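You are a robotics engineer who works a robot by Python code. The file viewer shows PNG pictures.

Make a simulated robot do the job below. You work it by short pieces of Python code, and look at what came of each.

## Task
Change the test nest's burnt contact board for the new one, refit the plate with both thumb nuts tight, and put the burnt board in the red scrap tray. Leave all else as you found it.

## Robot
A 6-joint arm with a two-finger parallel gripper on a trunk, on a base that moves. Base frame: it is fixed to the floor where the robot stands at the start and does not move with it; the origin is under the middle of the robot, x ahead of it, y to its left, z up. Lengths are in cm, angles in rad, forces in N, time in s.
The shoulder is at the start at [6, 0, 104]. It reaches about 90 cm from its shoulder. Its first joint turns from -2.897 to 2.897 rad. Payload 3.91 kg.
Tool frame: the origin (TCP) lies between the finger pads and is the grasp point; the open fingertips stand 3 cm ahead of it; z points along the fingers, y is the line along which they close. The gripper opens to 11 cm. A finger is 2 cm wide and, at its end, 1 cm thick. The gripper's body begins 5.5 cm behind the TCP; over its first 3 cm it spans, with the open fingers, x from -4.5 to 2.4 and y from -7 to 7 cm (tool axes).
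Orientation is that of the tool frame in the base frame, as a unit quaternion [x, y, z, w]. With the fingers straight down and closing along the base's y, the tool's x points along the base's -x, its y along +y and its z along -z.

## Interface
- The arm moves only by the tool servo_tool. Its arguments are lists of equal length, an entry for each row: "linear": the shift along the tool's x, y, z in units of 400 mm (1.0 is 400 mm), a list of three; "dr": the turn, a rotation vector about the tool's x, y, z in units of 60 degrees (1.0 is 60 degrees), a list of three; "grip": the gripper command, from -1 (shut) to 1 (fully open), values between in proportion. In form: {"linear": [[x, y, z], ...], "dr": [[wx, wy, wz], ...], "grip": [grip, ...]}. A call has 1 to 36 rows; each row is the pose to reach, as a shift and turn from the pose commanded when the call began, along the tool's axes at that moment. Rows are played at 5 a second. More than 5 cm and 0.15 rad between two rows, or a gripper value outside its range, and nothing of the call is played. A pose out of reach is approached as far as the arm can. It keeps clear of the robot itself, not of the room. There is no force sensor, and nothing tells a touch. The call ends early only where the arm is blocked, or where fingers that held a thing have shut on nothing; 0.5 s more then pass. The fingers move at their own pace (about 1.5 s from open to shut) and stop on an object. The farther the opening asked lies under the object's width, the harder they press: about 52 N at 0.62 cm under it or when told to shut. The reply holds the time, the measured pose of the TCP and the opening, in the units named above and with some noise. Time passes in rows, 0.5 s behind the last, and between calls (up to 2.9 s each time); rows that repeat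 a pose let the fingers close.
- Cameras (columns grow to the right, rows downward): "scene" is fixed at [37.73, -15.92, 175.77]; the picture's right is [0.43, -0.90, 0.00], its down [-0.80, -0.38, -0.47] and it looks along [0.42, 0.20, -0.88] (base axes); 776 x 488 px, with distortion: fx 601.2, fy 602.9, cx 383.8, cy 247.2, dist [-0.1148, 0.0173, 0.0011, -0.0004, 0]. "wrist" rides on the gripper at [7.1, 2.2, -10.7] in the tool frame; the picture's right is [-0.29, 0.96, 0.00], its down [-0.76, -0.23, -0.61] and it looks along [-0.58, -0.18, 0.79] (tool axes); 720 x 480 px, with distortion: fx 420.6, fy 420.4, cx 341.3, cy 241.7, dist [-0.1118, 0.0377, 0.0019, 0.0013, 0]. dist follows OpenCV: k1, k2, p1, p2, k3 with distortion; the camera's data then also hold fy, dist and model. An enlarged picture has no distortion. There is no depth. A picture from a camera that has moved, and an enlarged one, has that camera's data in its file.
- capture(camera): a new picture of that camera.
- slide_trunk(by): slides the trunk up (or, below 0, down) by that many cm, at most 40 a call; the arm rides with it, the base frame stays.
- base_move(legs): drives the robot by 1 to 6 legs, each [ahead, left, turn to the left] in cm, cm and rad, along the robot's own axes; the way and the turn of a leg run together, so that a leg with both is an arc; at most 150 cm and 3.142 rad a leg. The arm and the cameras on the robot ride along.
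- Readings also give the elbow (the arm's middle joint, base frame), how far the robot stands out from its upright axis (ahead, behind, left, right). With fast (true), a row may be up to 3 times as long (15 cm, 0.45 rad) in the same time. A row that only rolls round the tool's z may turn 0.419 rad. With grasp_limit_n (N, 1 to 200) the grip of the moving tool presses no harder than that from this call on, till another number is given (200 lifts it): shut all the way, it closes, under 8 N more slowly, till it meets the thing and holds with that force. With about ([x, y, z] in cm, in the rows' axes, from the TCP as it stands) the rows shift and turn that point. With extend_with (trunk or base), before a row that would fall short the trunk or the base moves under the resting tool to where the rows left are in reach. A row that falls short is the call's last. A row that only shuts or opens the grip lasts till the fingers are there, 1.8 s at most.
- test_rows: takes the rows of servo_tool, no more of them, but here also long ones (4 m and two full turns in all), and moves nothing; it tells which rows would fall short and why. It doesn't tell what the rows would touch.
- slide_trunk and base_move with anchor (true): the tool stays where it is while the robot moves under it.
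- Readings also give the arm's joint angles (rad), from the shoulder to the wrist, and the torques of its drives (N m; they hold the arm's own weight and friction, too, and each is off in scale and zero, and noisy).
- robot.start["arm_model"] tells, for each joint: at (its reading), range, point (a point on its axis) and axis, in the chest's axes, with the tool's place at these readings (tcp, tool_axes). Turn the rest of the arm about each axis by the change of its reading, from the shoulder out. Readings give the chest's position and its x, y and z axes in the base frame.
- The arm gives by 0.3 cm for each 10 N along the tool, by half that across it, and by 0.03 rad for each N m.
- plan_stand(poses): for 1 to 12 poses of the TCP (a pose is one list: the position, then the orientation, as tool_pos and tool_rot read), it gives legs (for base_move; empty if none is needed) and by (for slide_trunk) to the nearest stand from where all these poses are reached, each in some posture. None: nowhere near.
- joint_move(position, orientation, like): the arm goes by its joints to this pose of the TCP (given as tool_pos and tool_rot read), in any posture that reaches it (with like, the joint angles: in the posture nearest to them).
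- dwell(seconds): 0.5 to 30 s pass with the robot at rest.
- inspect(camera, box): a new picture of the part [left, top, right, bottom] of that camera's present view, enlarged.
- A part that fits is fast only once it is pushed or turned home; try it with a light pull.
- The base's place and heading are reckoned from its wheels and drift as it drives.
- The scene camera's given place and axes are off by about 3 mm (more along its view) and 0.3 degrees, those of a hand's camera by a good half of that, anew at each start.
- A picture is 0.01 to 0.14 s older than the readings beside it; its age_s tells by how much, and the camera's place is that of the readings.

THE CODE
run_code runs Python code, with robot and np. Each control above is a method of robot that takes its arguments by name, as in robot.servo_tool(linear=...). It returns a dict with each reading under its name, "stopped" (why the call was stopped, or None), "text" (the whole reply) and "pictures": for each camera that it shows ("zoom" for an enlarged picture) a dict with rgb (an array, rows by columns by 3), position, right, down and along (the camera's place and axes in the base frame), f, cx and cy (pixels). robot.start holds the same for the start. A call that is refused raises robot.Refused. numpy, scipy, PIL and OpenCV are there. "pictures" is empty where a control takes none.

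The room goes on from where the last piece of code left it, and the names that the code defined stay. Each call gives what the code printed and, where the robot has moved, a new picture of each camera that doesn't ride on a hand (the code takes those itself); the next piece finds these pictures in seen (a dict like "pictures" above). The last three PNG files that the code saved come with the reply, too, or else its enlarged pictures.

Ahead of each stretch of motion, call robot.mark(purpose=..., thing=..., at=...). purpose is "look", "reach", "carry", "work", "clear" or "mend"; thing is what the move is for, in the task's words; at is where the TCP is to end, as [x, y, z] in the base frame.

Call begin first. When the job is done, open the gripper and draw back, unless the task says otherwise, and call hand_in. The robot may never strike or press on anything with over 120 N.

Request:
begin()

```text
The code runs in /workdir/runs/start0.
t: 0.0
tool_pos: [34.37, -29.26, 105.64]
tool_rot: [0.001, 1.0, 0.0, 0.0]
grip_width: 10.99
joint angles: [0.799, 0.347, 0.0, 1.532, 0.0, 1.262, -0.799]
joint torques: [0.95, -11.92, -1.2, -7.0, -0.01, 0.01, 0.0]
elbow: [12.82, -6.82, 138.95]
trunk travel left (down, up): [-48.0, 11.0]
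robot x, y, heading: [0.33, 0.15, 0.006]
stands out: [39.8, 29.6, 29.6, 36.2]
chest position: [-0.01, -0.03, 103.97]
chest axes: [[1.0, 0.0, -0.0003], [0.0, 1.0, 0.0001], [0.0003, -0.0001, 1.0]]
at 0 s; pictures: scene
```

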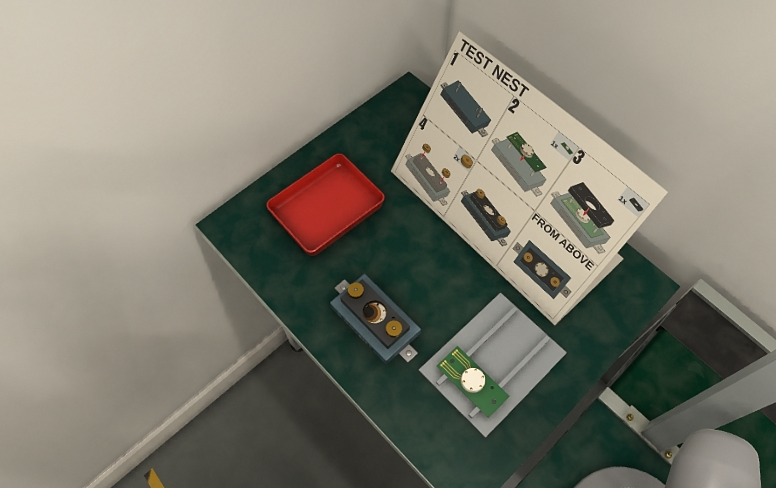

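```python
from PIL import Image
print(robot.start.keys())
print(robot.start['arm_model'])
def save(p,name):
    Image.fromarray(np.asarray(p['rgb']).astype(np.uint8)).save(name)
Z={}
for n,b in dict(sheet=[385,25,675,330],nest=[320,260,430,375],new=[415,320,535,440]).items():
    r=robot.inspect(camera='scene',box=b)
    p=r['pictures']['zoom']; Z[n]=p
    print({k:(v if k!='rgb' else v.shape) for k,v in p.items()})
    save(p,n+'.png')
```

```text
dict_keys(['stopped', 'text', 't', 'tool_pos', 'tool_rot', 'grip_width', 'joint angles', 'joint torques', 'elbow', 'trunk travel left (down, up)', 'robot x, y, heading', 'stands out', 'chest position', 'chest axes', 'pictures', 'arm_model'])
{'at': [0.80006, 0.3468, 0.0, 1.53222, -0.00017, 1.26257, -0.80006], 'range': [[-2.86234, 2.86234], [-1.46608, 2.05949], [0.0, 0.0], [0.03491, 2.6529], [-2.86234, 2.86234], [-2.00713, 2.00713], [-3.00197, 3.00197]], 'point': [[5.97, 0.01, -16.55], [5.97, 0.01, 0.02], [8.55, -2.65, 10.29], [12.61, -6.83, 35.27], [19.12, -13.53, 29.16], [34.29, -29.15, 22.23], [34.29, -29.15, 15.23]], 'axis': [[0.0003, -0.0001, -1.0], [0.7174, 0.6966, 0.0001], [0.0, 0.0, 0.0], [0.7174, 0.6966, 0.0001], [0.6639, -0.6836, -0.3031], [0.7174, 0.6967, 0.0], [0.0002, -0.0001, -1.0]], 'slides': [False, False, False, False, False, False, False], 'tcp': [34.29, -29.15, 1.73], 'tool_axes': [[-1.0, -0.0001, -0.0002], [-0.0001, 1.0, -0.0001], [0.0002, -0.0001, -1.0]]}
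{'position': array([ 37.73, -15.92, 175.77]), 'right': array([ 0.4257, -0.9049,  0.    ]), 'down': array([-0.7995, -0.3761, -0.4683]), 'along': array([ 0.4238,  0.1994, -0.8835]), 'f': 923.8, 'cx': 152.5, 'cy': 356.8, 'age_s': 0.019, 'rgb': (487, 776, 3)}
{'position': array([ 37.73, -15.92, 175.77]), 'right': array([ 0.4257, -0.9049,  0.    ]), 'down': array([-0.7995, -0.3761, -0.4683]), 'along': array([ 0.4238,  0.1994, -0.8835]), 'f': 2539.5, 'cx': 425.3, 'cy': -53.9, 'age_s': 0.019, 'rgb': (487, 776, 3)}
{'position': array([ 37.73, -15.92, 175.77]), 'right': array([ 0.4257, -0.9049,  0.    ]), 'down': array([-0.7995, -0.3761, -0.4683]), 'along': array([ 0.4238,  0.1994, -0.8835]), 'f': 2380.1, 'cx': 21.0, 'cy': -288.0, 'age_s': 0.019, 'rgb': (487, 776, 3)}
at 0 s; pictures: sheet.png, nest.png, new.png
```

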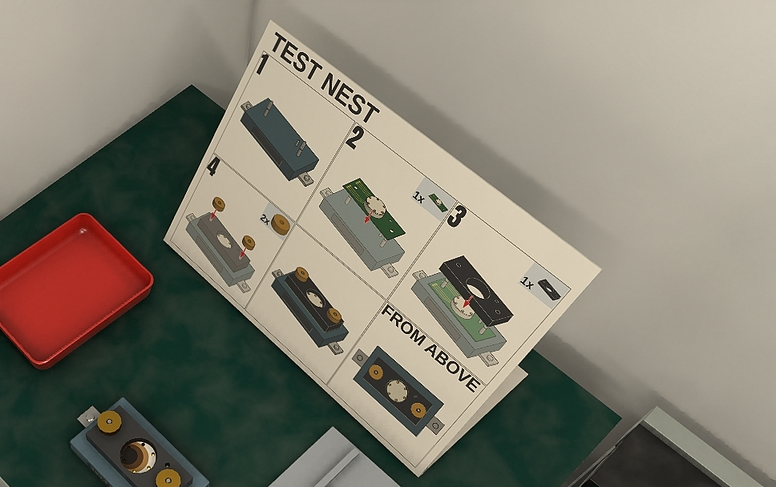

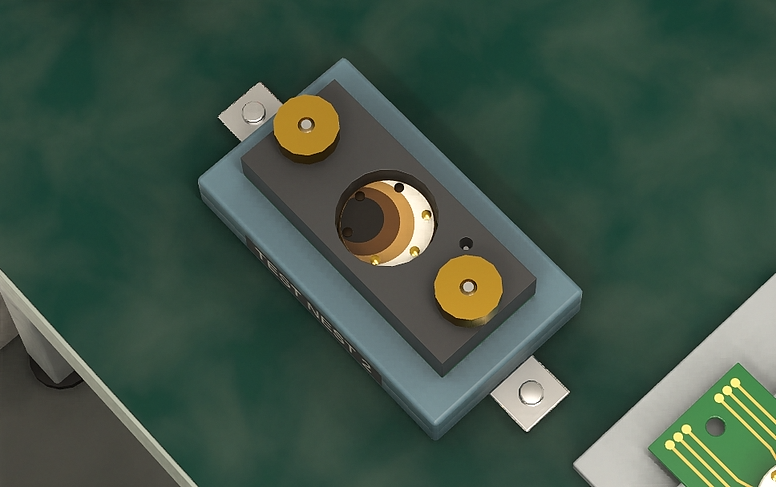

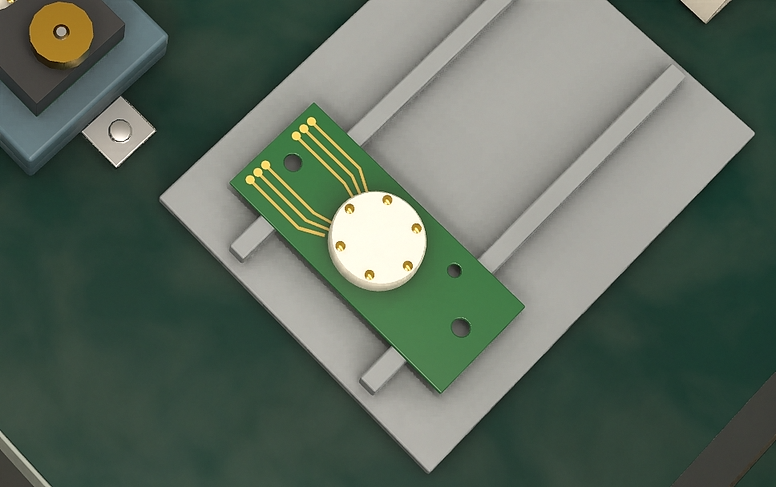

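```python
for n,b in dict(s1=[425,65,555,146],s2=[480,115,625,260],s3=[395,135,590,305]).items():
    r=robot.inspect(camera='scene',box=b)
    p=r['pictures']['zoom']; Z[n]=p
    save(p,n+'.png')
```

```text
at 0 s; pictures: s1.png, s2.png, s3.png
```

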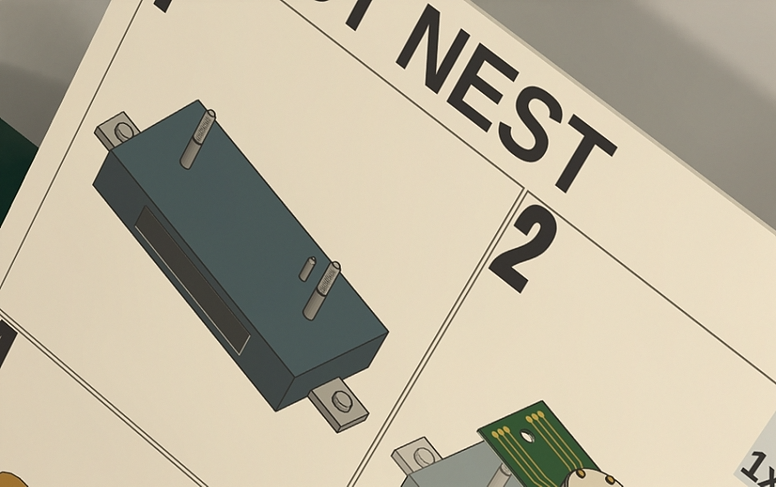

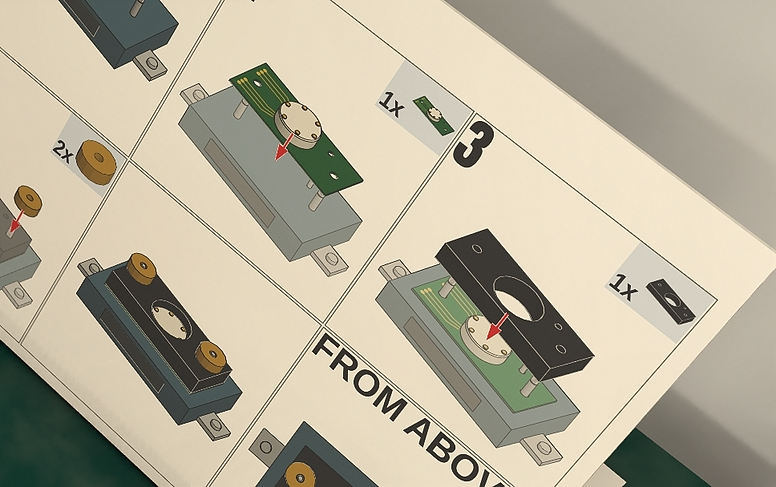

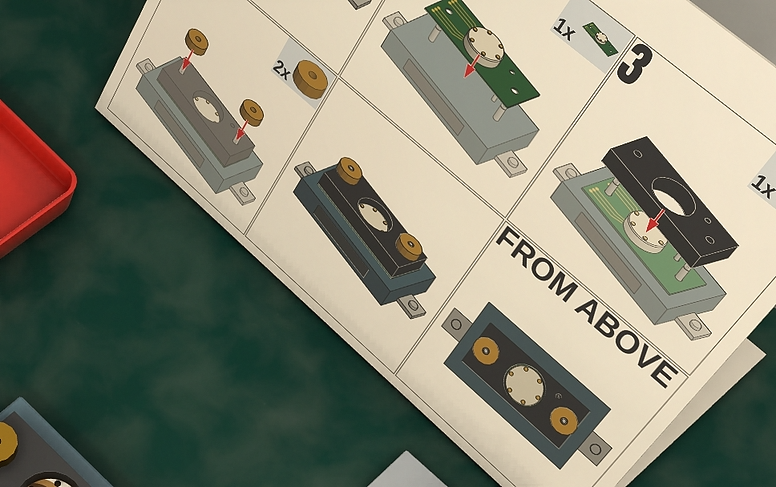

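```python
r=robot.capture(camera='wrist'); W0=r['pictures']['wrist']; save(W0,'w0.png')
print({k:(v if k!='rgb' else v.shape) for k,v in W0.items()})
r=robot.capture(camera='scene'); S0=r['pictures']['scene']; save(S0,'s0.png')
print({k:(v if k!='rgb' else v.shape) for k,v in S0.items()})
print(r['text'])
```

```text
{'position': array([ 27.29, -27.  , 116.33]), 'right': array([2.904e-01, 9.569e-01, 5.000e-04]), 'down': array([ 0.7589, -0.2307,  0.609 ]), 'along': array([ 0.5829, -0.1764, -0.7932]), 'f': 420.6, 'cx': 341.3, 'cy': 241.7, 'fy': 420.4, 'dist': array([-0.1118,  0.0377,  0.0019,  0.0013,  0.    ]), 'model': 'radial', 'age_s': 0.029, 'rgb': (480, 720, 3)}
{'position': array([ 37.73, -15.92, 175.77]), 'right': array([ 0.4257, -0.9049,  0.    ]), 'down': array([-0.7995, -0.3761, -0.4683]), 'along': array([ 0.4238,  0.1994, -0.8835]), 'f': 601.2, 'cx': 383.8, 'cy': 247.2, 'fy': 602.9, 'dist': array([-0.1148,  0.0173,  0.0011, -0.0004,  0.    ]), 'model': 'radial', 'age_s': 0.019, 'rgb': (488, 776, 3)}
taken
at 0 s; pictures: w0.png, s0.png
```

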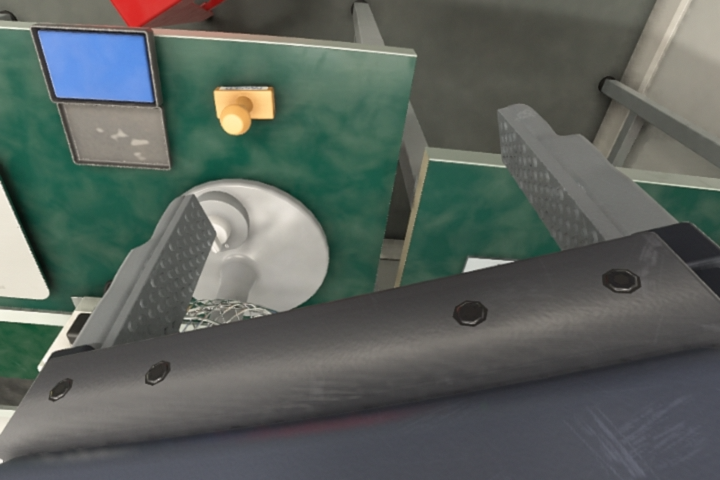

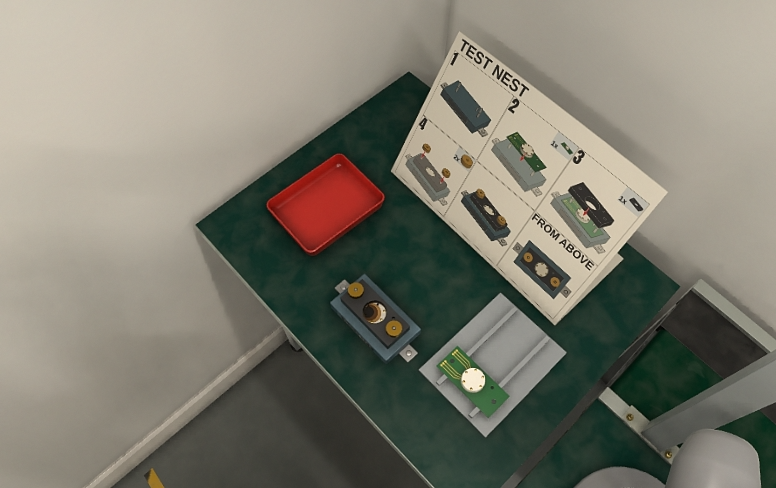

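```python
import cv2
from scipy.spatial.transform import Rotation as Rot
np.set_printoptions(precision=3,suppress=True,linewidth=160)
def Kd(p):
    K=np.array([[p['f'],0,p['cx']],[0,p.get('fy',p['f']),p['cy']],[0,0,1.]])
    d=np.array(p.get('dist',np.zeros(5)),float)
    return K,d
def Rc(p):
    M=np.array([p['right'],p['down'],p['along']],float).T
    U,_,Vt=np.linalg.svd(M); return U@Vt
def ray(p,uv):
    K,d=Kd(p)
    n=cv2.undistortPointsIter(np.array([[uv]],float),K,d,None,None,(3,50,1e-9))[0,0]
    v=Rc(p)@np.array([n[0],n[1],1]); return np.array(p['position'],float),v/np.linalg.norm(v)
def onz(p,uv,z):
    o,v=ray(p,uv); return o+v*(z-o[2])/v[2]
def proj(p,X):
    K,d=Kd(p); X=np.atleast_2d(np.array(X,float))
    Xc=(X-np.array(p['position']))@Rc(p)
    return cv2.projectPoints(Xc,np.zeros(3),np.zeros(3),K,d)[0][:,0]
def tri(*obs):
    A=np.zeros((3,3));b=np.zeros(3);L=[]
    for p,uv in obs:
        o,v=ray(p,uv);M=np.eye(3)-np.outer(v,v);A+=M;b+=M@o;L.append((M,o))
    X=np.linalg.solve(A,b);return X,[round(float(np.linalg.norm(M@(X-o))),3) for M,o in L]
def zoom(cam,box,name=None):
    p=robot.inspect(camera=cam,box=[int(round(b)) for b in box])['pictures']['zoom']
    if name: save(p,name+'.png'); Z[name]=p
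    return p
print(tri((W0,(467,257)),(Z['new'],(429,472))))
zoom('wrist',[390,130,570,290],'wz')
zoom('scene',[480,270,776,488],'sr')
zoom('scene',[255,145,395,265],'tray')
```

```text
(array([ 59.863, -22.544,  80.547]), [0.382, 0.382])
at 0 s; pictures: wz.png, sr.png, tray.png
```

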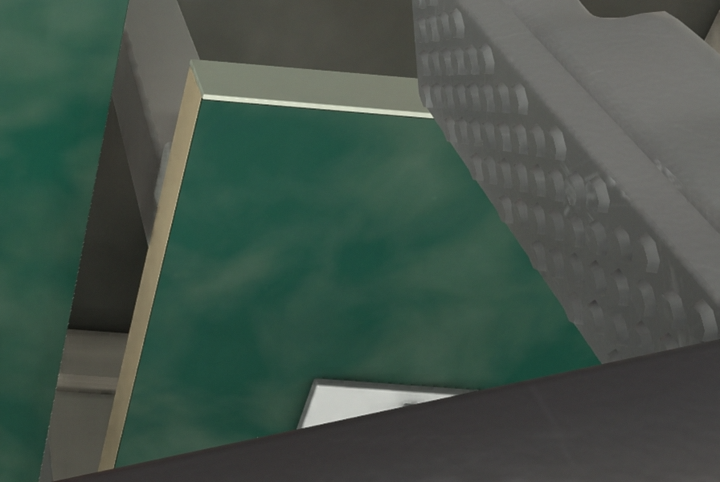

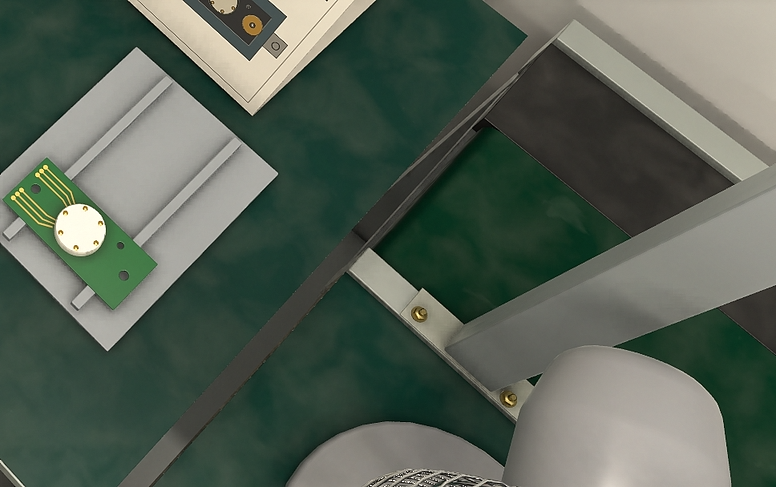

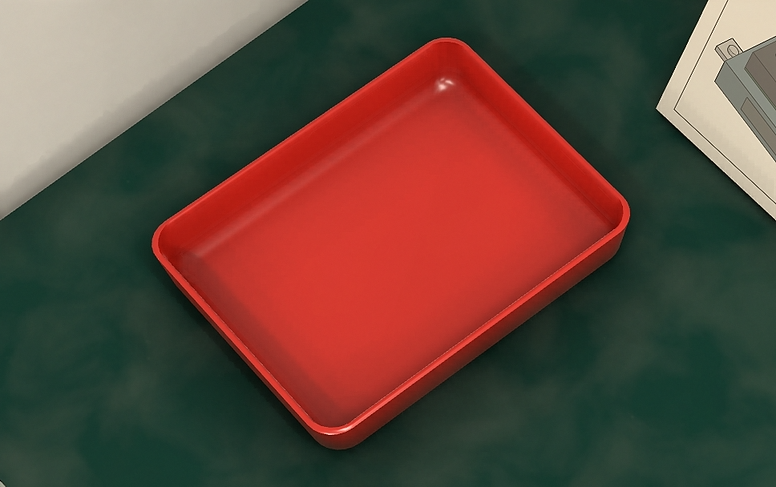

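```python
print(tri((Z['wz'],(316,385)),(Z['new'],(429,470))))
for zt in (80,):
    print('table',[onz(S0,u,zt) for u in [(196,224),(409,72),(681,287),(431,487),(500,487)]])
    print('table w',[onz(Z['wz'],u,zt) for u in [(203,98),(430,118),(115,470)]])
    print('sheet base',[onz(S0,u,zt) for u in [(391,171),(555,324),(622,259)]])
    for zz in (100,103,106): print('sheet top',[onz(S0,u,zz) for u in [(459,32),(667,192)]])
    print('rack',[onz(S0,u,zt+.3) for u in [(419,369),(501,293),(566,353),(486,436)]])
    print('rails',[onz(Z['new'],u,zt+1.5) for u in [(237,250),(368,383),(677,70)]])
    print('board',[onz(Z['new'],u,zt+1.7) for u in [(230,183),(314,102),(524,306),(441,392)]])
    print('holes',[onz(Z['new'],u,zt+1.7) for u in [(292,162),(460.5,327.5),(454,270)]])
    print('nuts',[onz(Z['nest'],u,zt+6) for u in [(306,125),(468.5,287)]])
    print('plate',[onz(Z['nest'],u,zt+5) for u in [(241,160),(334,79),(537,280),(443,365)]])
    print('nest',[onz(Z['nest'],u,zt+3) for u in [(198,180),(344,57),(583,292),(436,429)]])
    print('tray',[onz(Z['tray'],u,zt+3) for u in [(145,240),(448,30),(638,213),(335,443)]])
zoom('scene',[340,275,410,345],'nest2')
zoom('scene',[435,340,515,420],'new2')
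zoom('scene',[430,70,510,140],'sh1')
```

```text
(array([ 59.886, -22.48 ,  80.706]), [0.41, 0.41])
table [array([73.206, 39.412, 80.   ]), array([124.617,  18.94 ,  80.   ]), array([ 99.099, -45.955,  80.   ]), array([ 49.698, -18.182,  80.   ]), array([ 54.048, -27.727,  80.   ])]
table w [array([ 47.002, -24.154,  80.   ]), array([ 49.895, -17.116,  80.   ]), array([ 62.53 , -30.382,  80.   ])]
sheet base [array([99.334, 11.52 , 80.   ]), array([ 82.73 , -27.047,  80.   ]), array([ 99.932, -34.522,  80.   ])]
sheet top [array([119.374,   7.537, 100.   ]), array([101.421, -34.292, 100.   ])]
sheet top [array([116.142,   6.608, 103.   ]), array([ 98.899, -33.565, 103.   ])]
sheet top [array([112.909,   5.679, 106.   ]), array([ 96.377, -32.837, 106.   ])]
rack [array([65.69 , -9.109, 80.3  ]), array([ 84.069, -16.608,  80.3  ]), array([ 78.459, -30.307,  80.3  ]), array([ 60.239, -22.959,  80.3  ])]
rails [array([ 64.57 , -12.848,  81.5  ]), array([ 61.906, -19.501,  81.5  ]), array([ 79.318, -26.453,  81.5  ])]
board [array([ 66.923, -11.536,  81.7  ]), array([ 71.544, -13.338,  81.7  ]), array([ 67.276, -23.98 ,  81.7  ]), array([ 62.741, -22.185,  81.7  ])]
holes [array([ 68.803, -13.477,  81.7  ]), array([ 65.412, -22.004,  81.7  ]), array([ 67.446, -20.978,  81.7  ])]
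nuts [array([71.762,  5.177, 86.   ]), array([68.434, -3.257, 86.   ])]
plate [array([69.746,  7.03 , 85.   ]), array([74.38 ,  5.295, 85.   ]), array([70.133, -5.343, 85.   ]), array([65.588, -3.541, 85.   ])]
nest [array([68.969,  8.68 , 83.   ]), array([76.238,  5.828, 83.   ]), array([71.155, -6.915, 83.   ]), array([63.822, -4.088, 83.   ])]
tray [array([81.06 , 28.446, 83.   ]), array([97.242, 21.453, 83.   ]), array([91.796,  9.001, 83.   ]), array([75.653, 15.823, 83.   ])]
at 0 s; pictures: nest2.png, new2.png, sh1.png
```

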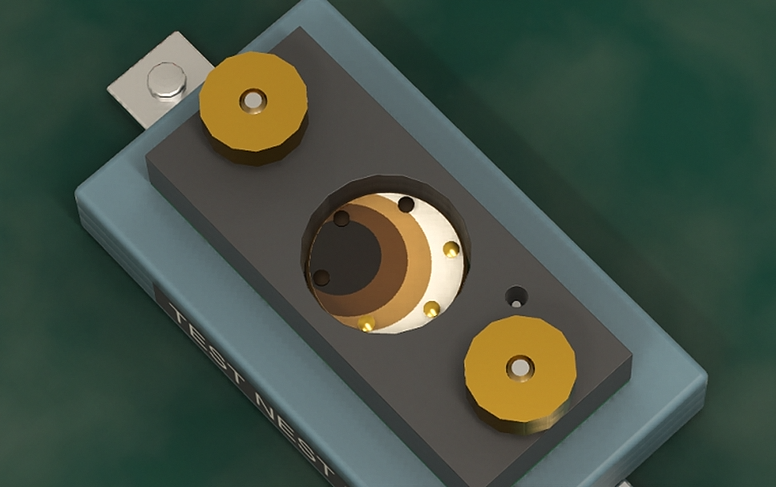

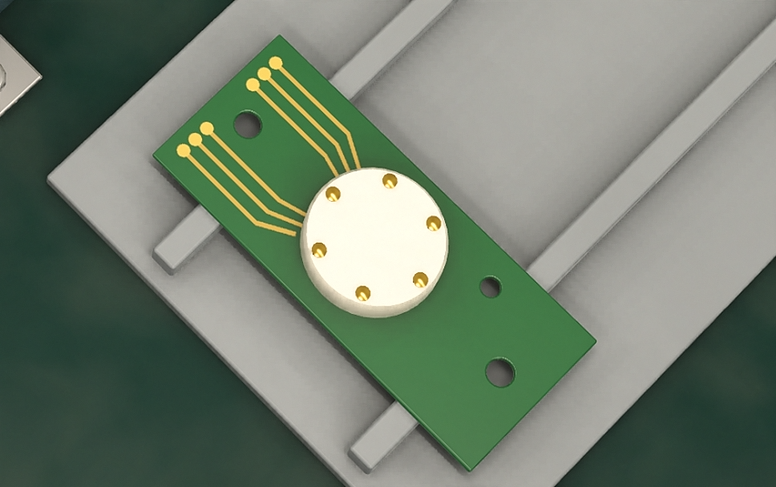

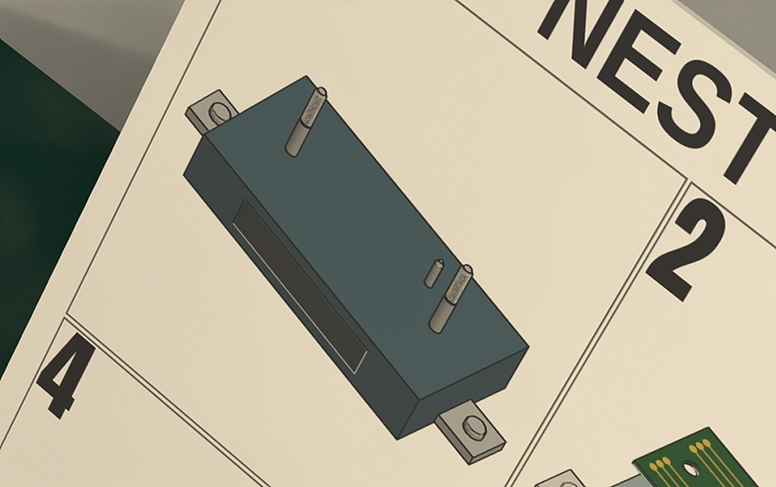

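```python
print('feet',onz(W0,(607,84),0),onz(W0,(360,8),0),onz(S0,(296,346),0))
print('other table',onz(W0,(415,56),80),onz(W0,(160,35),80),onz(W0,(0,27),80))
print('red thing',onz(W0,(130,25),30),onz(W0,(215,10),5),onz(W0,(225,0),30))
print('fan base',onz(W0,(245,245),81),onz(W0,(328,255),81),onz(S0,(620,468),81))
for z in (100,110,120): print('fan head',onz(S0,(710,430),z),onz(S0,(600,484),z))
print('wall',onz(S0,(100,487),0),onz(S0,(285,340),0))
def Rz(a): return Rot.from_rotvec([0,0,a])
R0=Rot.from_quat([0,1,0,0])
def Ry(psi): return Rz(psi)*R0
P=[[71.8,5.2,88],[68.4,-3.3,88],[86.5,18.7,85],[76,-21,85],[67,-17.8,85],[86.5,18.7,95]]
print(robot.plan_stand(poses=[p+list(Ry(-0.38+np.pi/2).as_quat()) for p in P])['text'])
rs=[robot.capture(camera='wrist') for i in range(10)]
print(rs[0].keys())
print(np.array([r['pictures']['wrist']['position'] for r in rs]))
print(np.array([r['pictures']['wrist']['along'] for r in rs])*100)
print(robot.test_rows(linear=[[0,0,-0.001]],dr=[[0,0,0.39]],grip=[1]))
```

```text
feet [80.659 35.171  0.   ] [ 43.383 -26.969   0.   ] [79.752 33.528  0.   ]
other table [ 37.161 -23.601  80.   ] [ 29.216 -43.088  80.   ] [ 24.152 -55.669  80.   ]
red thing [ 28.279 -69.922  30.   ] [ 32.456 -60.489   5.   ] [ 30.319 -50.435  30.   ]
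fan base [ 50.671 -44.868  81.   ] [ 54.575 -36.769  81.   ] [ 64.017 -43.688  81.   ]
fan head [ 67.997 -47.805 100.   ] [ 55.923 -36.365 100.   ]
fan head [ 64.003 -43.597 110.   ] [ 53.522 -33.666 110.   ]
fan head [ 60.008 -39.389 120.   ] [ 51.121 -30.968 120.   ]
wall [18.447 63.9    0.   ] [79.978 37.526  0.   ]
legs: [[30.0, 7.5, 0.0]]
by: 0.0
dict_keys(['stopped', 'text', 'taken', 'pictures'])
[[ 27.29 -27.   116.33]
 [ 27.29 -27.   116.33]
 [ 27.29 -27.   116.33]
 [ 27.29 -27.   116.33]
 [ 27.29 -27.   116.33]
 [ 27.29 -27.   116.33]
 [ 27.29 -27.   116.33]
 [ 27.29 -27.   116.33]
 [ 27.29 -27.   116.33]
 [ 27.29 -27.   116.33]]
[[ 58.29 -17.64 -79.32]
 [ 58.29 -17.64 -79.32]
 [ 58.29 -17.64 -79.32]
 [ 58.29 -17.64 -79.32]
 [ 58.29 -17.64 -79.32]
 [ 58.29 -17.64 -79.32]
 [ 58.29 -17.64 -79.32]
 [ 58.29 -17.64 -79.32]
 [ 58.29 -17.64 -79.32]
 [ 58.29 -17.64 -79.32]]
{'stopped': None, 'text': 'every row is in reach', 'every row is in reach': '', 'pictures': {}}
at 0 s; pictures: scene
```

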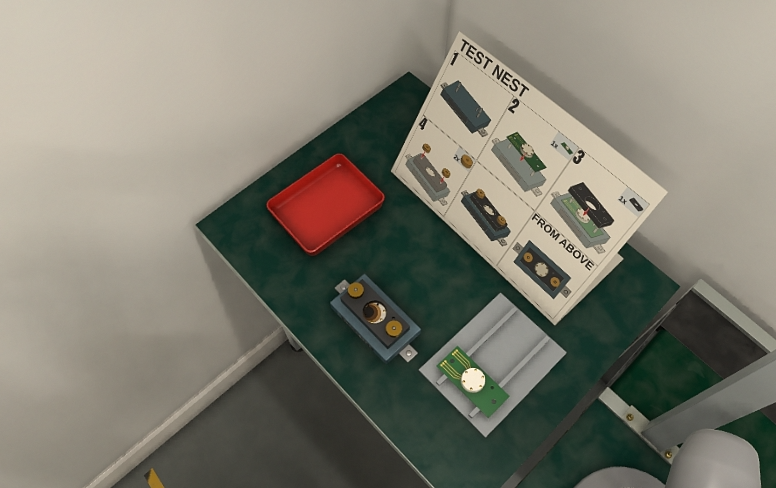

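```python
robot.mark(purpose='reach',thing='thumb nut',at=[53.4,-16.2,105.6])
r=robot.base_move(legs=[[19,13,0]])
print(r['text'])
W1=robot.capture(camera='wrist')['pictures']['wrist']; save(W1,'w1.png')
# camera mount as reported
Rt0=Rot.from_quat(robot.start['tool_rot']).as_matrix()
print(Rt0.T@(W0['position']-np.array(robot.start['tool_pos'])),Rt0.T@Rc(W0))
Rt1=Rot.from_quat(r['tool_rot']).as_matrix()
print(Rt1.T@(W1['position']-np.array(r['tool_pos'])),Rt1.T@Rc(W1))
print(W1['position'],W1['right'],W1['along'])
last=r
```

```text
t: 2.0
tool_pos: [53.84, -15.77, 105.68]
tool_rot: [-0.003, 1.0, 0.0, 0.0]
grip_width: 10.99
joint angles: [0.799, 0.347, 0.0, 1.532, 0.0, 1.262, -0.799]
joint torques: [0.75, -11.12, -0.94, -7.01, 0.08, 0.0, -0.04]
elbow: [32.31, 6.52, 139.06]
trunk travel left (down, up): [-48.0, 11.0]
robot x, y, heading: [18.98, 13.39, 0.003]
stands out: [39.8, 29.6, 29.6, 36.2]
chest position: [19.45, 13.17, 103.87]
chest axes: [[1.0, 0.0054, -0.0004], [-0.0054, 1.0, 0.0001], [0.0004, -0.0001, 1.0]]
[  7.085   2.246 -10.69 ] [[-0.288 -0.759 -0.583]
 [ 0.957 -0.229 -0.175]
 [-0.001 -0.609  0.793]]
[  7.037   2.182 -10.73 ] [[-0.291 -0.76  -0.582]
 [ 0.957 -0.231 -0.177]
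 [ 0.    -0.608  0.794]]
[ 46.79 -13.63 116.41] [ 0.285  0.959 -0.   ] [ 0.583 -0.173 -0.794]
at 2 s; pictures: scene, w1.png
```

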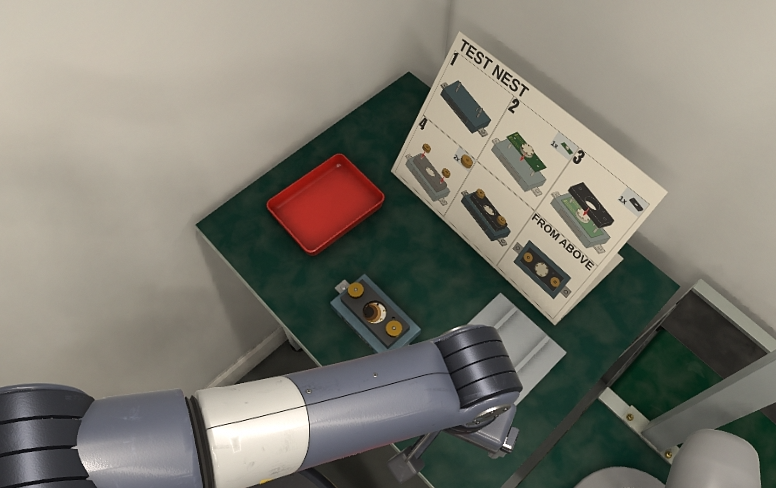

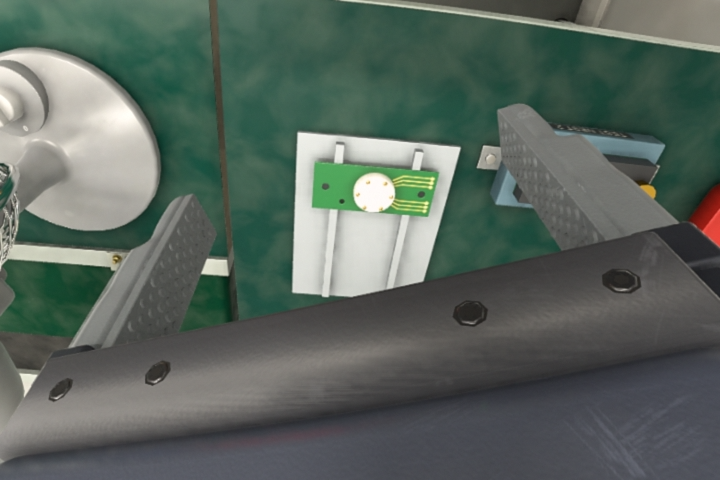

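```python
zoom('wrist',[300,140,450,240],'w1b')
zoom('wrist',[280,120,470,305],'w1r')
zoom('wrist',[470,105,680,225],'w1n')
print(Z['w1b']['position'],Z['w1b']['f'])
```

```text
[ 46.79 -13.63 116.41] 1993.7
at 2 s; pictures: w1b.png, w1r.png, w1n.png
```

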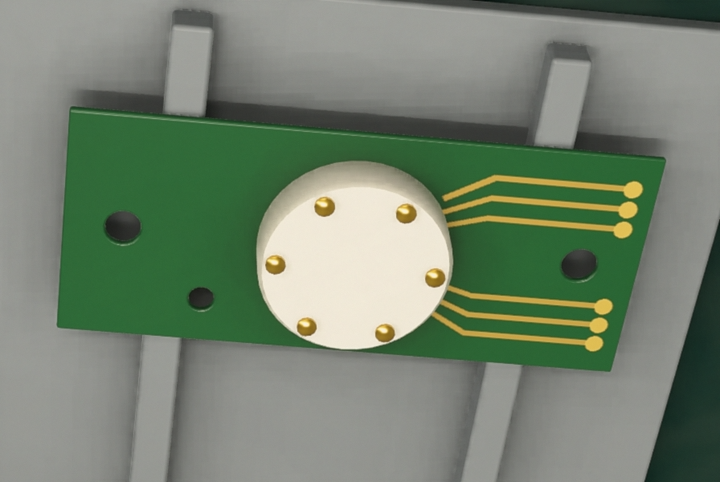

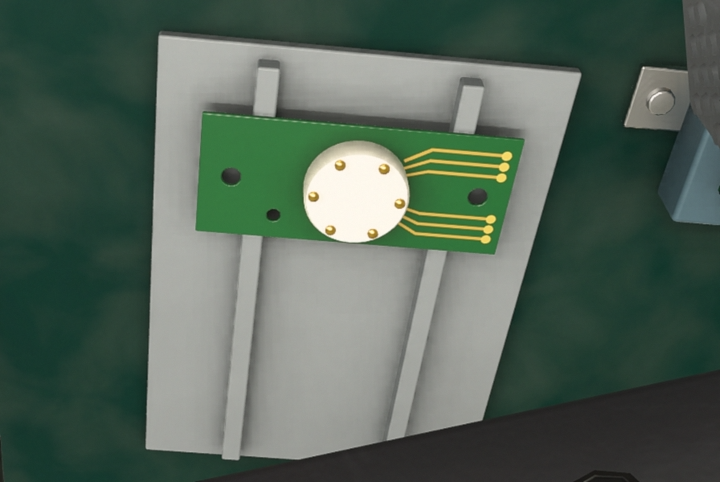

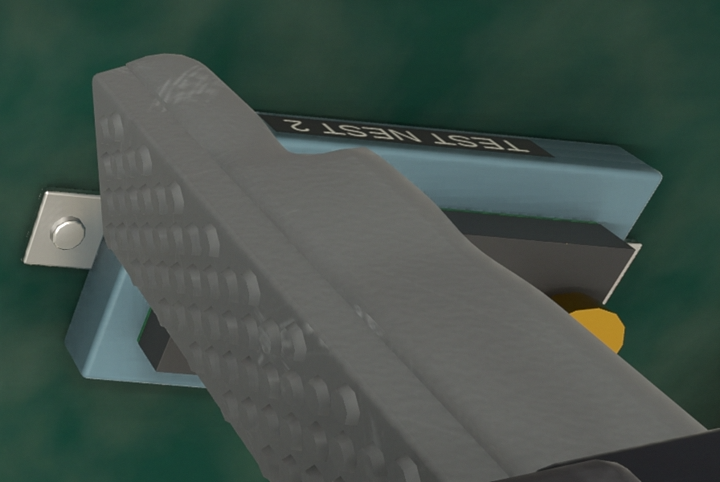

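```python
for a,b in [((122.5,227),(500,372)),((579,265),(247.5,124)),((201,299),(490,287)),((59,327),(596,341)),((611,371),(279,36)),((71,111),(471,469)),((665,160),(153,156))]:
    print(tri((Z['w1b'],a),(Z['new2'],b)))
print('tab',tri((Z['w1n'],(25,262)),(Z['nest'],(571,393))),tri((Z['w1n'],(47,193)),(Z['nest'],(528,431))))
print('nest corner',tri((Z['w1n'],(86,377)),(Z['nest'],(582,292))),tri((Z['w1n'],(661,177)),(Z['nest'],(199,180))))
print('plate corner',tri((Z['w1n'],(156,371)),(Z['nest'],(537,280))),tri((Z['w1n'],(637,250)),(Z['nest'],(241,160))))
CP=np.array([53.86,-15.79,105.68]); CPSI=0.0055; CG=11.0
def gcmd(w): return float(np.clip(w/11*2-1,-1,1))
LOG=[]
def play(rows,limit=None,test=False,quiet=False):
    """rows: (pos,psi,width) absolute, tool straight down"""
    global CP,CPSI,CG,last
    Rm=Ry(CPSI).as_matrix()
    lin=[list(map(float,Rm.T@(np.array(p)-CP)/40)) for p,a,w in rows]
    dr=[[0.,0.,float(-(a-CPSI)/(np.pi/3))] for p,a,w in rows]
    g=[gcmd(w) for p,a,w in rows]
    if test: return robot.test_rows(linear=lin,dr=dr,grip=g)['text']
    kw={} if limit is None else dict(grasp_limit_n=limit)
    r=robot.servo_tool(linear=lin,dr=dr,grip=g,**kw)
    last=r
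    CP=np.array(rows[-1][0],float);CPSI=rows[-1][1];CG=rows[-1][2]
    e=(Rot.from_quat(r['tool_rot'])*Ry(CPSI).inv()).as_rotvec()
    LOG.append((CP.copy(),CPSI,CG,{k:v for k,v in r.items() if k!='pictures'}))
    if not quiet: print('t',r['t'],'cmd',CP,round(CPSI,3),'err',np.array(r['tool_pos'])-CP,e,'w',r['grip_width'],'q7',r['joint angles'][6],'tq',r['joint torques'])
    if r['stopped']:
        print(r['text']); raise RuntimeError('stopped: '+str(r['stopped']))
    return r
def seg(a,b,dl=3.0,da=0.145,n=None):
    p0,a0,w0=a;p1,a1,w1=b;p0=np.array(p0,float);p1=np.array(p1,float)
    if n is None: n=int(max(1,np.ceil(np.linalg.norm(p1-p0)/dl-1e-6),np.ceil(abs(a1-a0)/da-1e-6)))
    return [(p0+(p1-p0)*k/n,a0+(a1-a0)*k/n,w0+(w1-w0)*k/n) for k in range(1,n+1)]
def cur(): return (CP.copy(),CPSI,CG)
V={}
def shot(name,box=None,sv=True):
    p=robot.capture(camera='wrist')['pictures']['wrist'] if box is None else zoom('wrist',box)
    p=dict(p);p['CP']=CP.copy();p['CPSI']=CPSI;p['k']=len(LOG);V[name]=p
    if sv: save(p,name+'.png')
    return p
def shot_at(name,X,m=25,sv=True):
    p=robot.capture(camera='wrist')['pictures']['wrist']
    u=proj(p,X);b=[max(0,u[:,0].min()-m),max(0,u[:,1].min()-m),min(720,u[:,0].max()+m),min(480,u[:,1].max()+m)]
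    return shot(name,b,sv)
for n in ('w1b','w1r','w1n'):
    V[n]=dict(Z[n],CP=CP.copy(),CPSI=CPSI,k=0)
rows=seg(cur(),([65.5,-5.5,98],-1.45,9.0))
print(play(rows+seg(rows[-1],([68.4,-3.3,92.5],-3.2,5)),test=True))
robot.mark(purpose='reach',thing='thumb nut',at=[68.4,-3.3,88.5])
r=play(rows); print(r['text'],r['pictures'].keys())
shot('a1');
```

```text
(array([ 66.331, -21.665,  79.636]), [0.558, 0.558])
(array([ 68.541, -12.881,  82.434]), [0.646, 0.646])
(array([ 68.085, -20.515,  80.418]), [0.599, 0.599])
(array([ 68.174, -23.702,  79.831]), [0.564, 0.564])
(array([ 71.133, -12.713,  82.574]), [0.664, 0.664])
(array([ 63.895, -21.984,  78.654]), [0.525, 0.525])
(array([ 66.277, -10.983,  83.335]), [0.643, 0.643])
tab (array([66.961, -7.526, 83.128]), [0.653, 0.653]) (array([64.722, -6.798, 83.712]), [0.589, 0.589])
nest corner (array([70.357, -6.442, 84.503]), [0.631, 0.631]) (array([67.991,  8.282, 85.105]), [0.343, 0.343])
plate corner (array([69.396, -4.982, 86.324]), [0.579, 0.579]) (array([68.787,  6.792, 86.871]), [0.378, 0.378])
every row is in reach
t 5.2 cmd [65.5 -5.5 98. ] -1.45 err [-0.11  0.04 -0.05] [-0.     0.006  0.002] w 8.9 q7 1.011 tq [1.34, -14.42, -0.6, -6.46, 0.09, 0.02, -0.04]
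t: 5.2
tool_pos: [65.39, -5.46, 97.95]
tool_rot: [0.662, 0.749, -0.002, -0.002]
grip_width: 8.9
joint angles: [0.443, 0.532, 0.0, 1.525, -0.002, 1.089, 1.011]
joint torques: [1.34, -14.42, -0.6, -6.46, 0.09, 0.02, -0.04]
elbow: [39.76, 6.44, 137.01]
joints allow a turn about the tool's z of: [1.92, -4.014]
trunk travel left (down, up): [-48.0, 11.0]
robot x, y, heading: [18.98, 13.39, 0.003]
stands out: [52.0, 29.6, 29.6, 29.6]
chest position: [19.47, 13.18, 103.87]
chest axes: [[1.0, 0.0054, -0.0006], [-0.0054, 1.0, 0.0], [0.0006, 0.0, 1.0]] dict_keys([])
at 5 s; pictures: scene, a1.png
```

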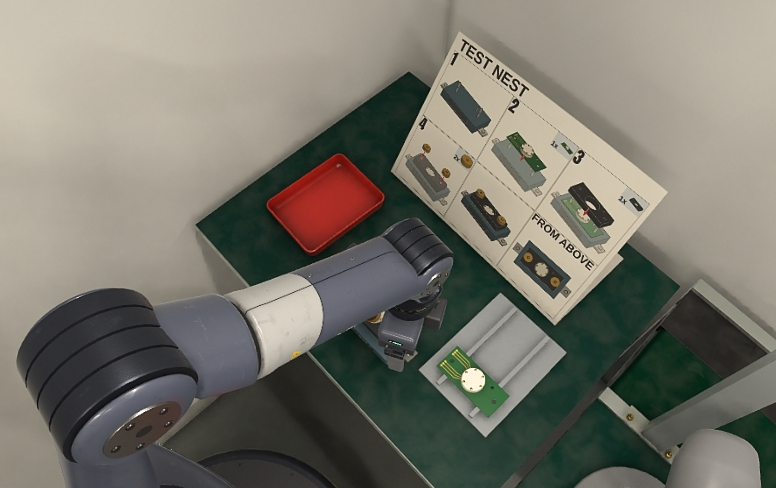

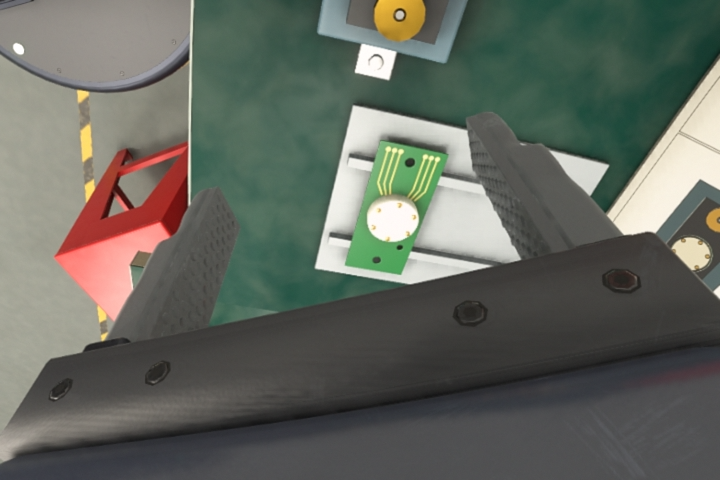

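```python
shot('a1n',[310,0,475,90]);shot('a1b',[320,130,480,285]);shot('a1r',[305,95,615,295]);
```

```text
at 5 s; pictures: a1n.png, a1b.png, a1r.png
```

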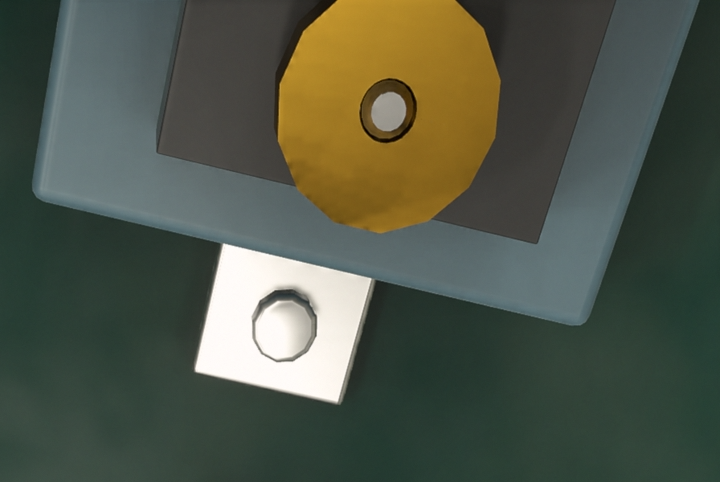

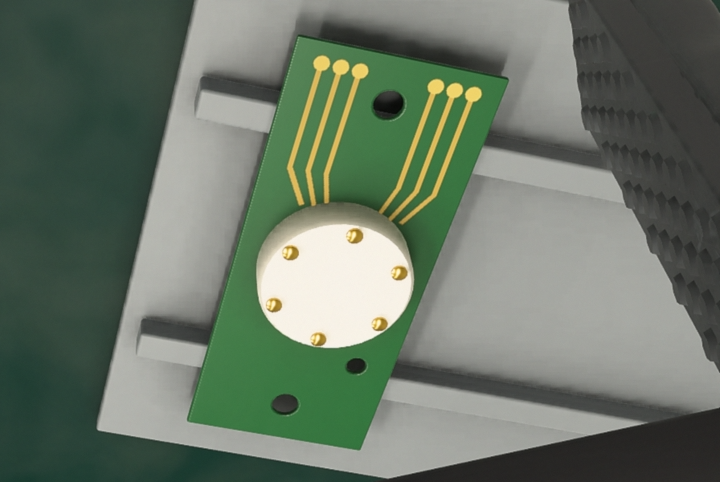

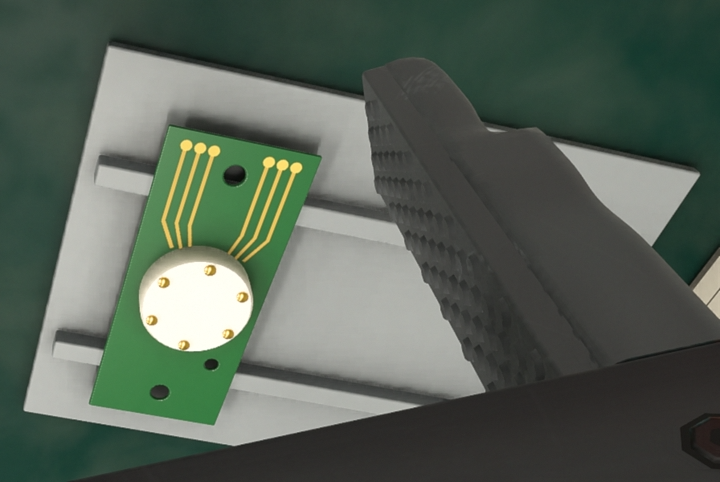

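```python
OBS={}
def ob(view,**k):
    for n,uv in k.items(): OBS.setdefault(n,{})[view]=uv
ob('w1b',hB=(122.5,227),hA=(579,265),hP=(201,299),bBf=(58,327),bAf=(611,371),bBn=(71,111),bAn=(665,160),p1=(633,189.5),p6=(593.5,343.5))
ob('a1b',hB=(285,404.5),hA=(388.5,105),hP=(356.5,366.5),bBf=(360,449),bAf=(507,79),bBn=(189,420),bAn=(299,37),p1=(321.5,63.5),p6=(473,94.5))
ob('w1n',tBf=(24.5,263),tBn=(47,192),nBf=(86,377),plBf=(156,371))
ob('a1n',tBf=(340,403),tBn=(195,371),nBf=(583,324),plBf=(538,243),plBn=(157,152),sB=(388.5,111.5))
ob('w1r',rAn=(581,73),rBn=(159,36))
ob('a1r',rAn=(109,45),rBn=(24,410))
for n,o in OBS.items():
    if len(o)>1: print(n,*tri(*[(V[v],uv) for v,uv in o.items()]))
for z in (85,86,87): print(onz(V['a1n'],(388.5,111.5),z))
```

```text
hB [ 65.577 -20.795  81.621] [0.015, 0.015]
hA [ 69.    -12.213  81.69 ] [0.013, 0.013]
hP [ 67.615 -19.763  81.664] [0.014, 0.014]
bBf [ 67.465 -22.804  81.584] [0.006, 0.006]
bAf [ 71.698 -12.006  81.733] [0.007, 0.007]
bBn [ 62.895 -20.97   81.56 ] [0.009, 0.009]
bAn [ 67.149 -10.208  81.676] [0.031, 0.031]
p1 [ 67.581 -10.906  81.727] [0.023, 0.023]
p6 [ 70.917 -12.25   81.742] [0.006, 0.006]
tBf [68.219 -6.467 80.657] [0.026, 0.026]
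tBn [66.083 -5.621 80.632] [0.039, 0.039]
nBf [71.56  -5.403 82.549] [0.028, 0.028]
plBf [70.697 -3.851 84.231] [0.027, 0.027]
rAn [65.653 -7.766 80.651] [0.031, 0.031]
rBn [ 60.091 -21.695  80.578] [0.017, 0.017]
[68.895 -1.948 85.   ]
[68.801 -1.785 86.   ]
[68.707 -1.622 87.   ]
at 5 s; pictures: none, as the robot has not moved
```

```python
robot.mark(purpose='reach',thing='thumb nut',at=[68.85,-1.9,87.5])
r=play(seg(cur(),([68.85,-1.9,90.5],-3.19,5.0)))
print(r['text'])
shot('a2');shot_at('a2n',[[68.85,-1.9,85.4],[70.7,-3.85,84.2],[66.1,-2,84.2],[71.6,-5.4,82.5],[68.2,-6.5,80.6],[66.1,-5.6,80.6],[71,2,84.2]]);
```

```text
t 8.1 cmd [68.85 -1.9  90.5 ] -3.19 err [ 0.06  0.14 -0.07] [ 0.002  0.004 -0.002] w 4.99 q7 2.855 tq [1.65, -17.13, -0.66, -5.5, 0.03, -0.09, -0.07]
t: 8.1
tool_pos: [68.91, -1.76, 90.43]
tool_rot: [1.0, -0.025, -0.002, -0.001]
grip_width: 4.99
joint angles: [0.34, 0.7, 0.0, 1.524, 0.0, 0.922, 2.855]
joint torques: [1.65, -17.13, -0.66, -5.5, 0.03, -0.09, -0.07]
elbow: [45.57, 6.26, 133.68]
joints allow a turn about the tool's z of: [0.175, -5.76]
trunk travel left (down, up): [-48.0, 11.0]
robot x, y, heading: [18.98, 13.39, 0.003]
stands out: [59.2, 29.6, 29.6, 29.6]
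chest position: [19.49, 13.19, 103.87]
chest axes: [[1.0, 0.0054, -0.0008], [-0.0054, 1.0, -0.0001], [0.0008, 0.0001, 1.0]]
at 8 s; pictures: scene, a2.png, a2n.png
```

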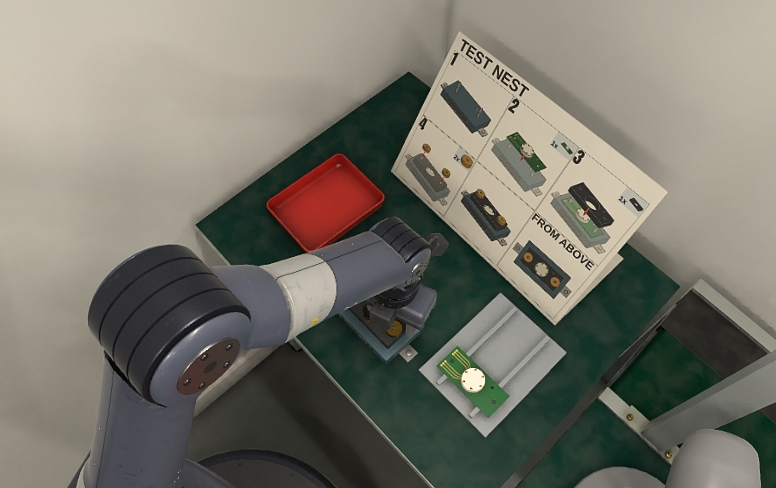

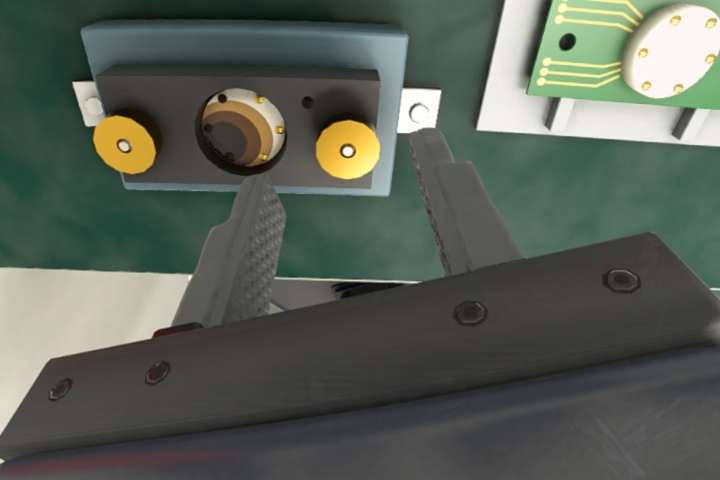

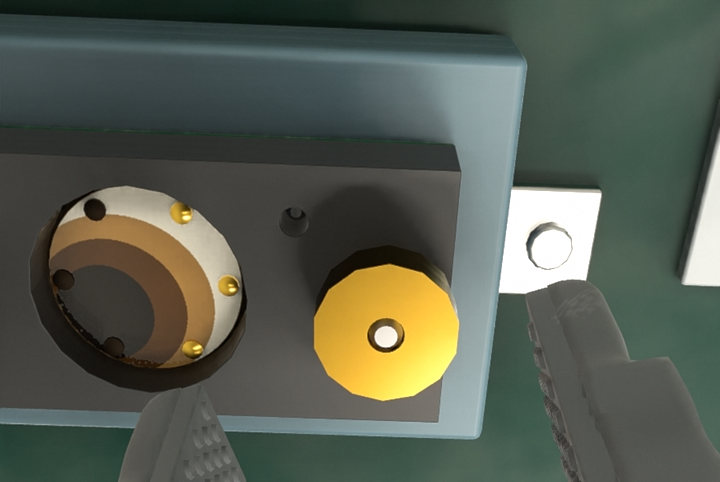

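```python
shot('a2A',[65,15,260,200]);shot('a2b',[470,0,650,140]);shot('a2f',[225,110,465,270]);
```

```text
at 8 s; pictures: a2A.png, a2b.png, a2f.png
```

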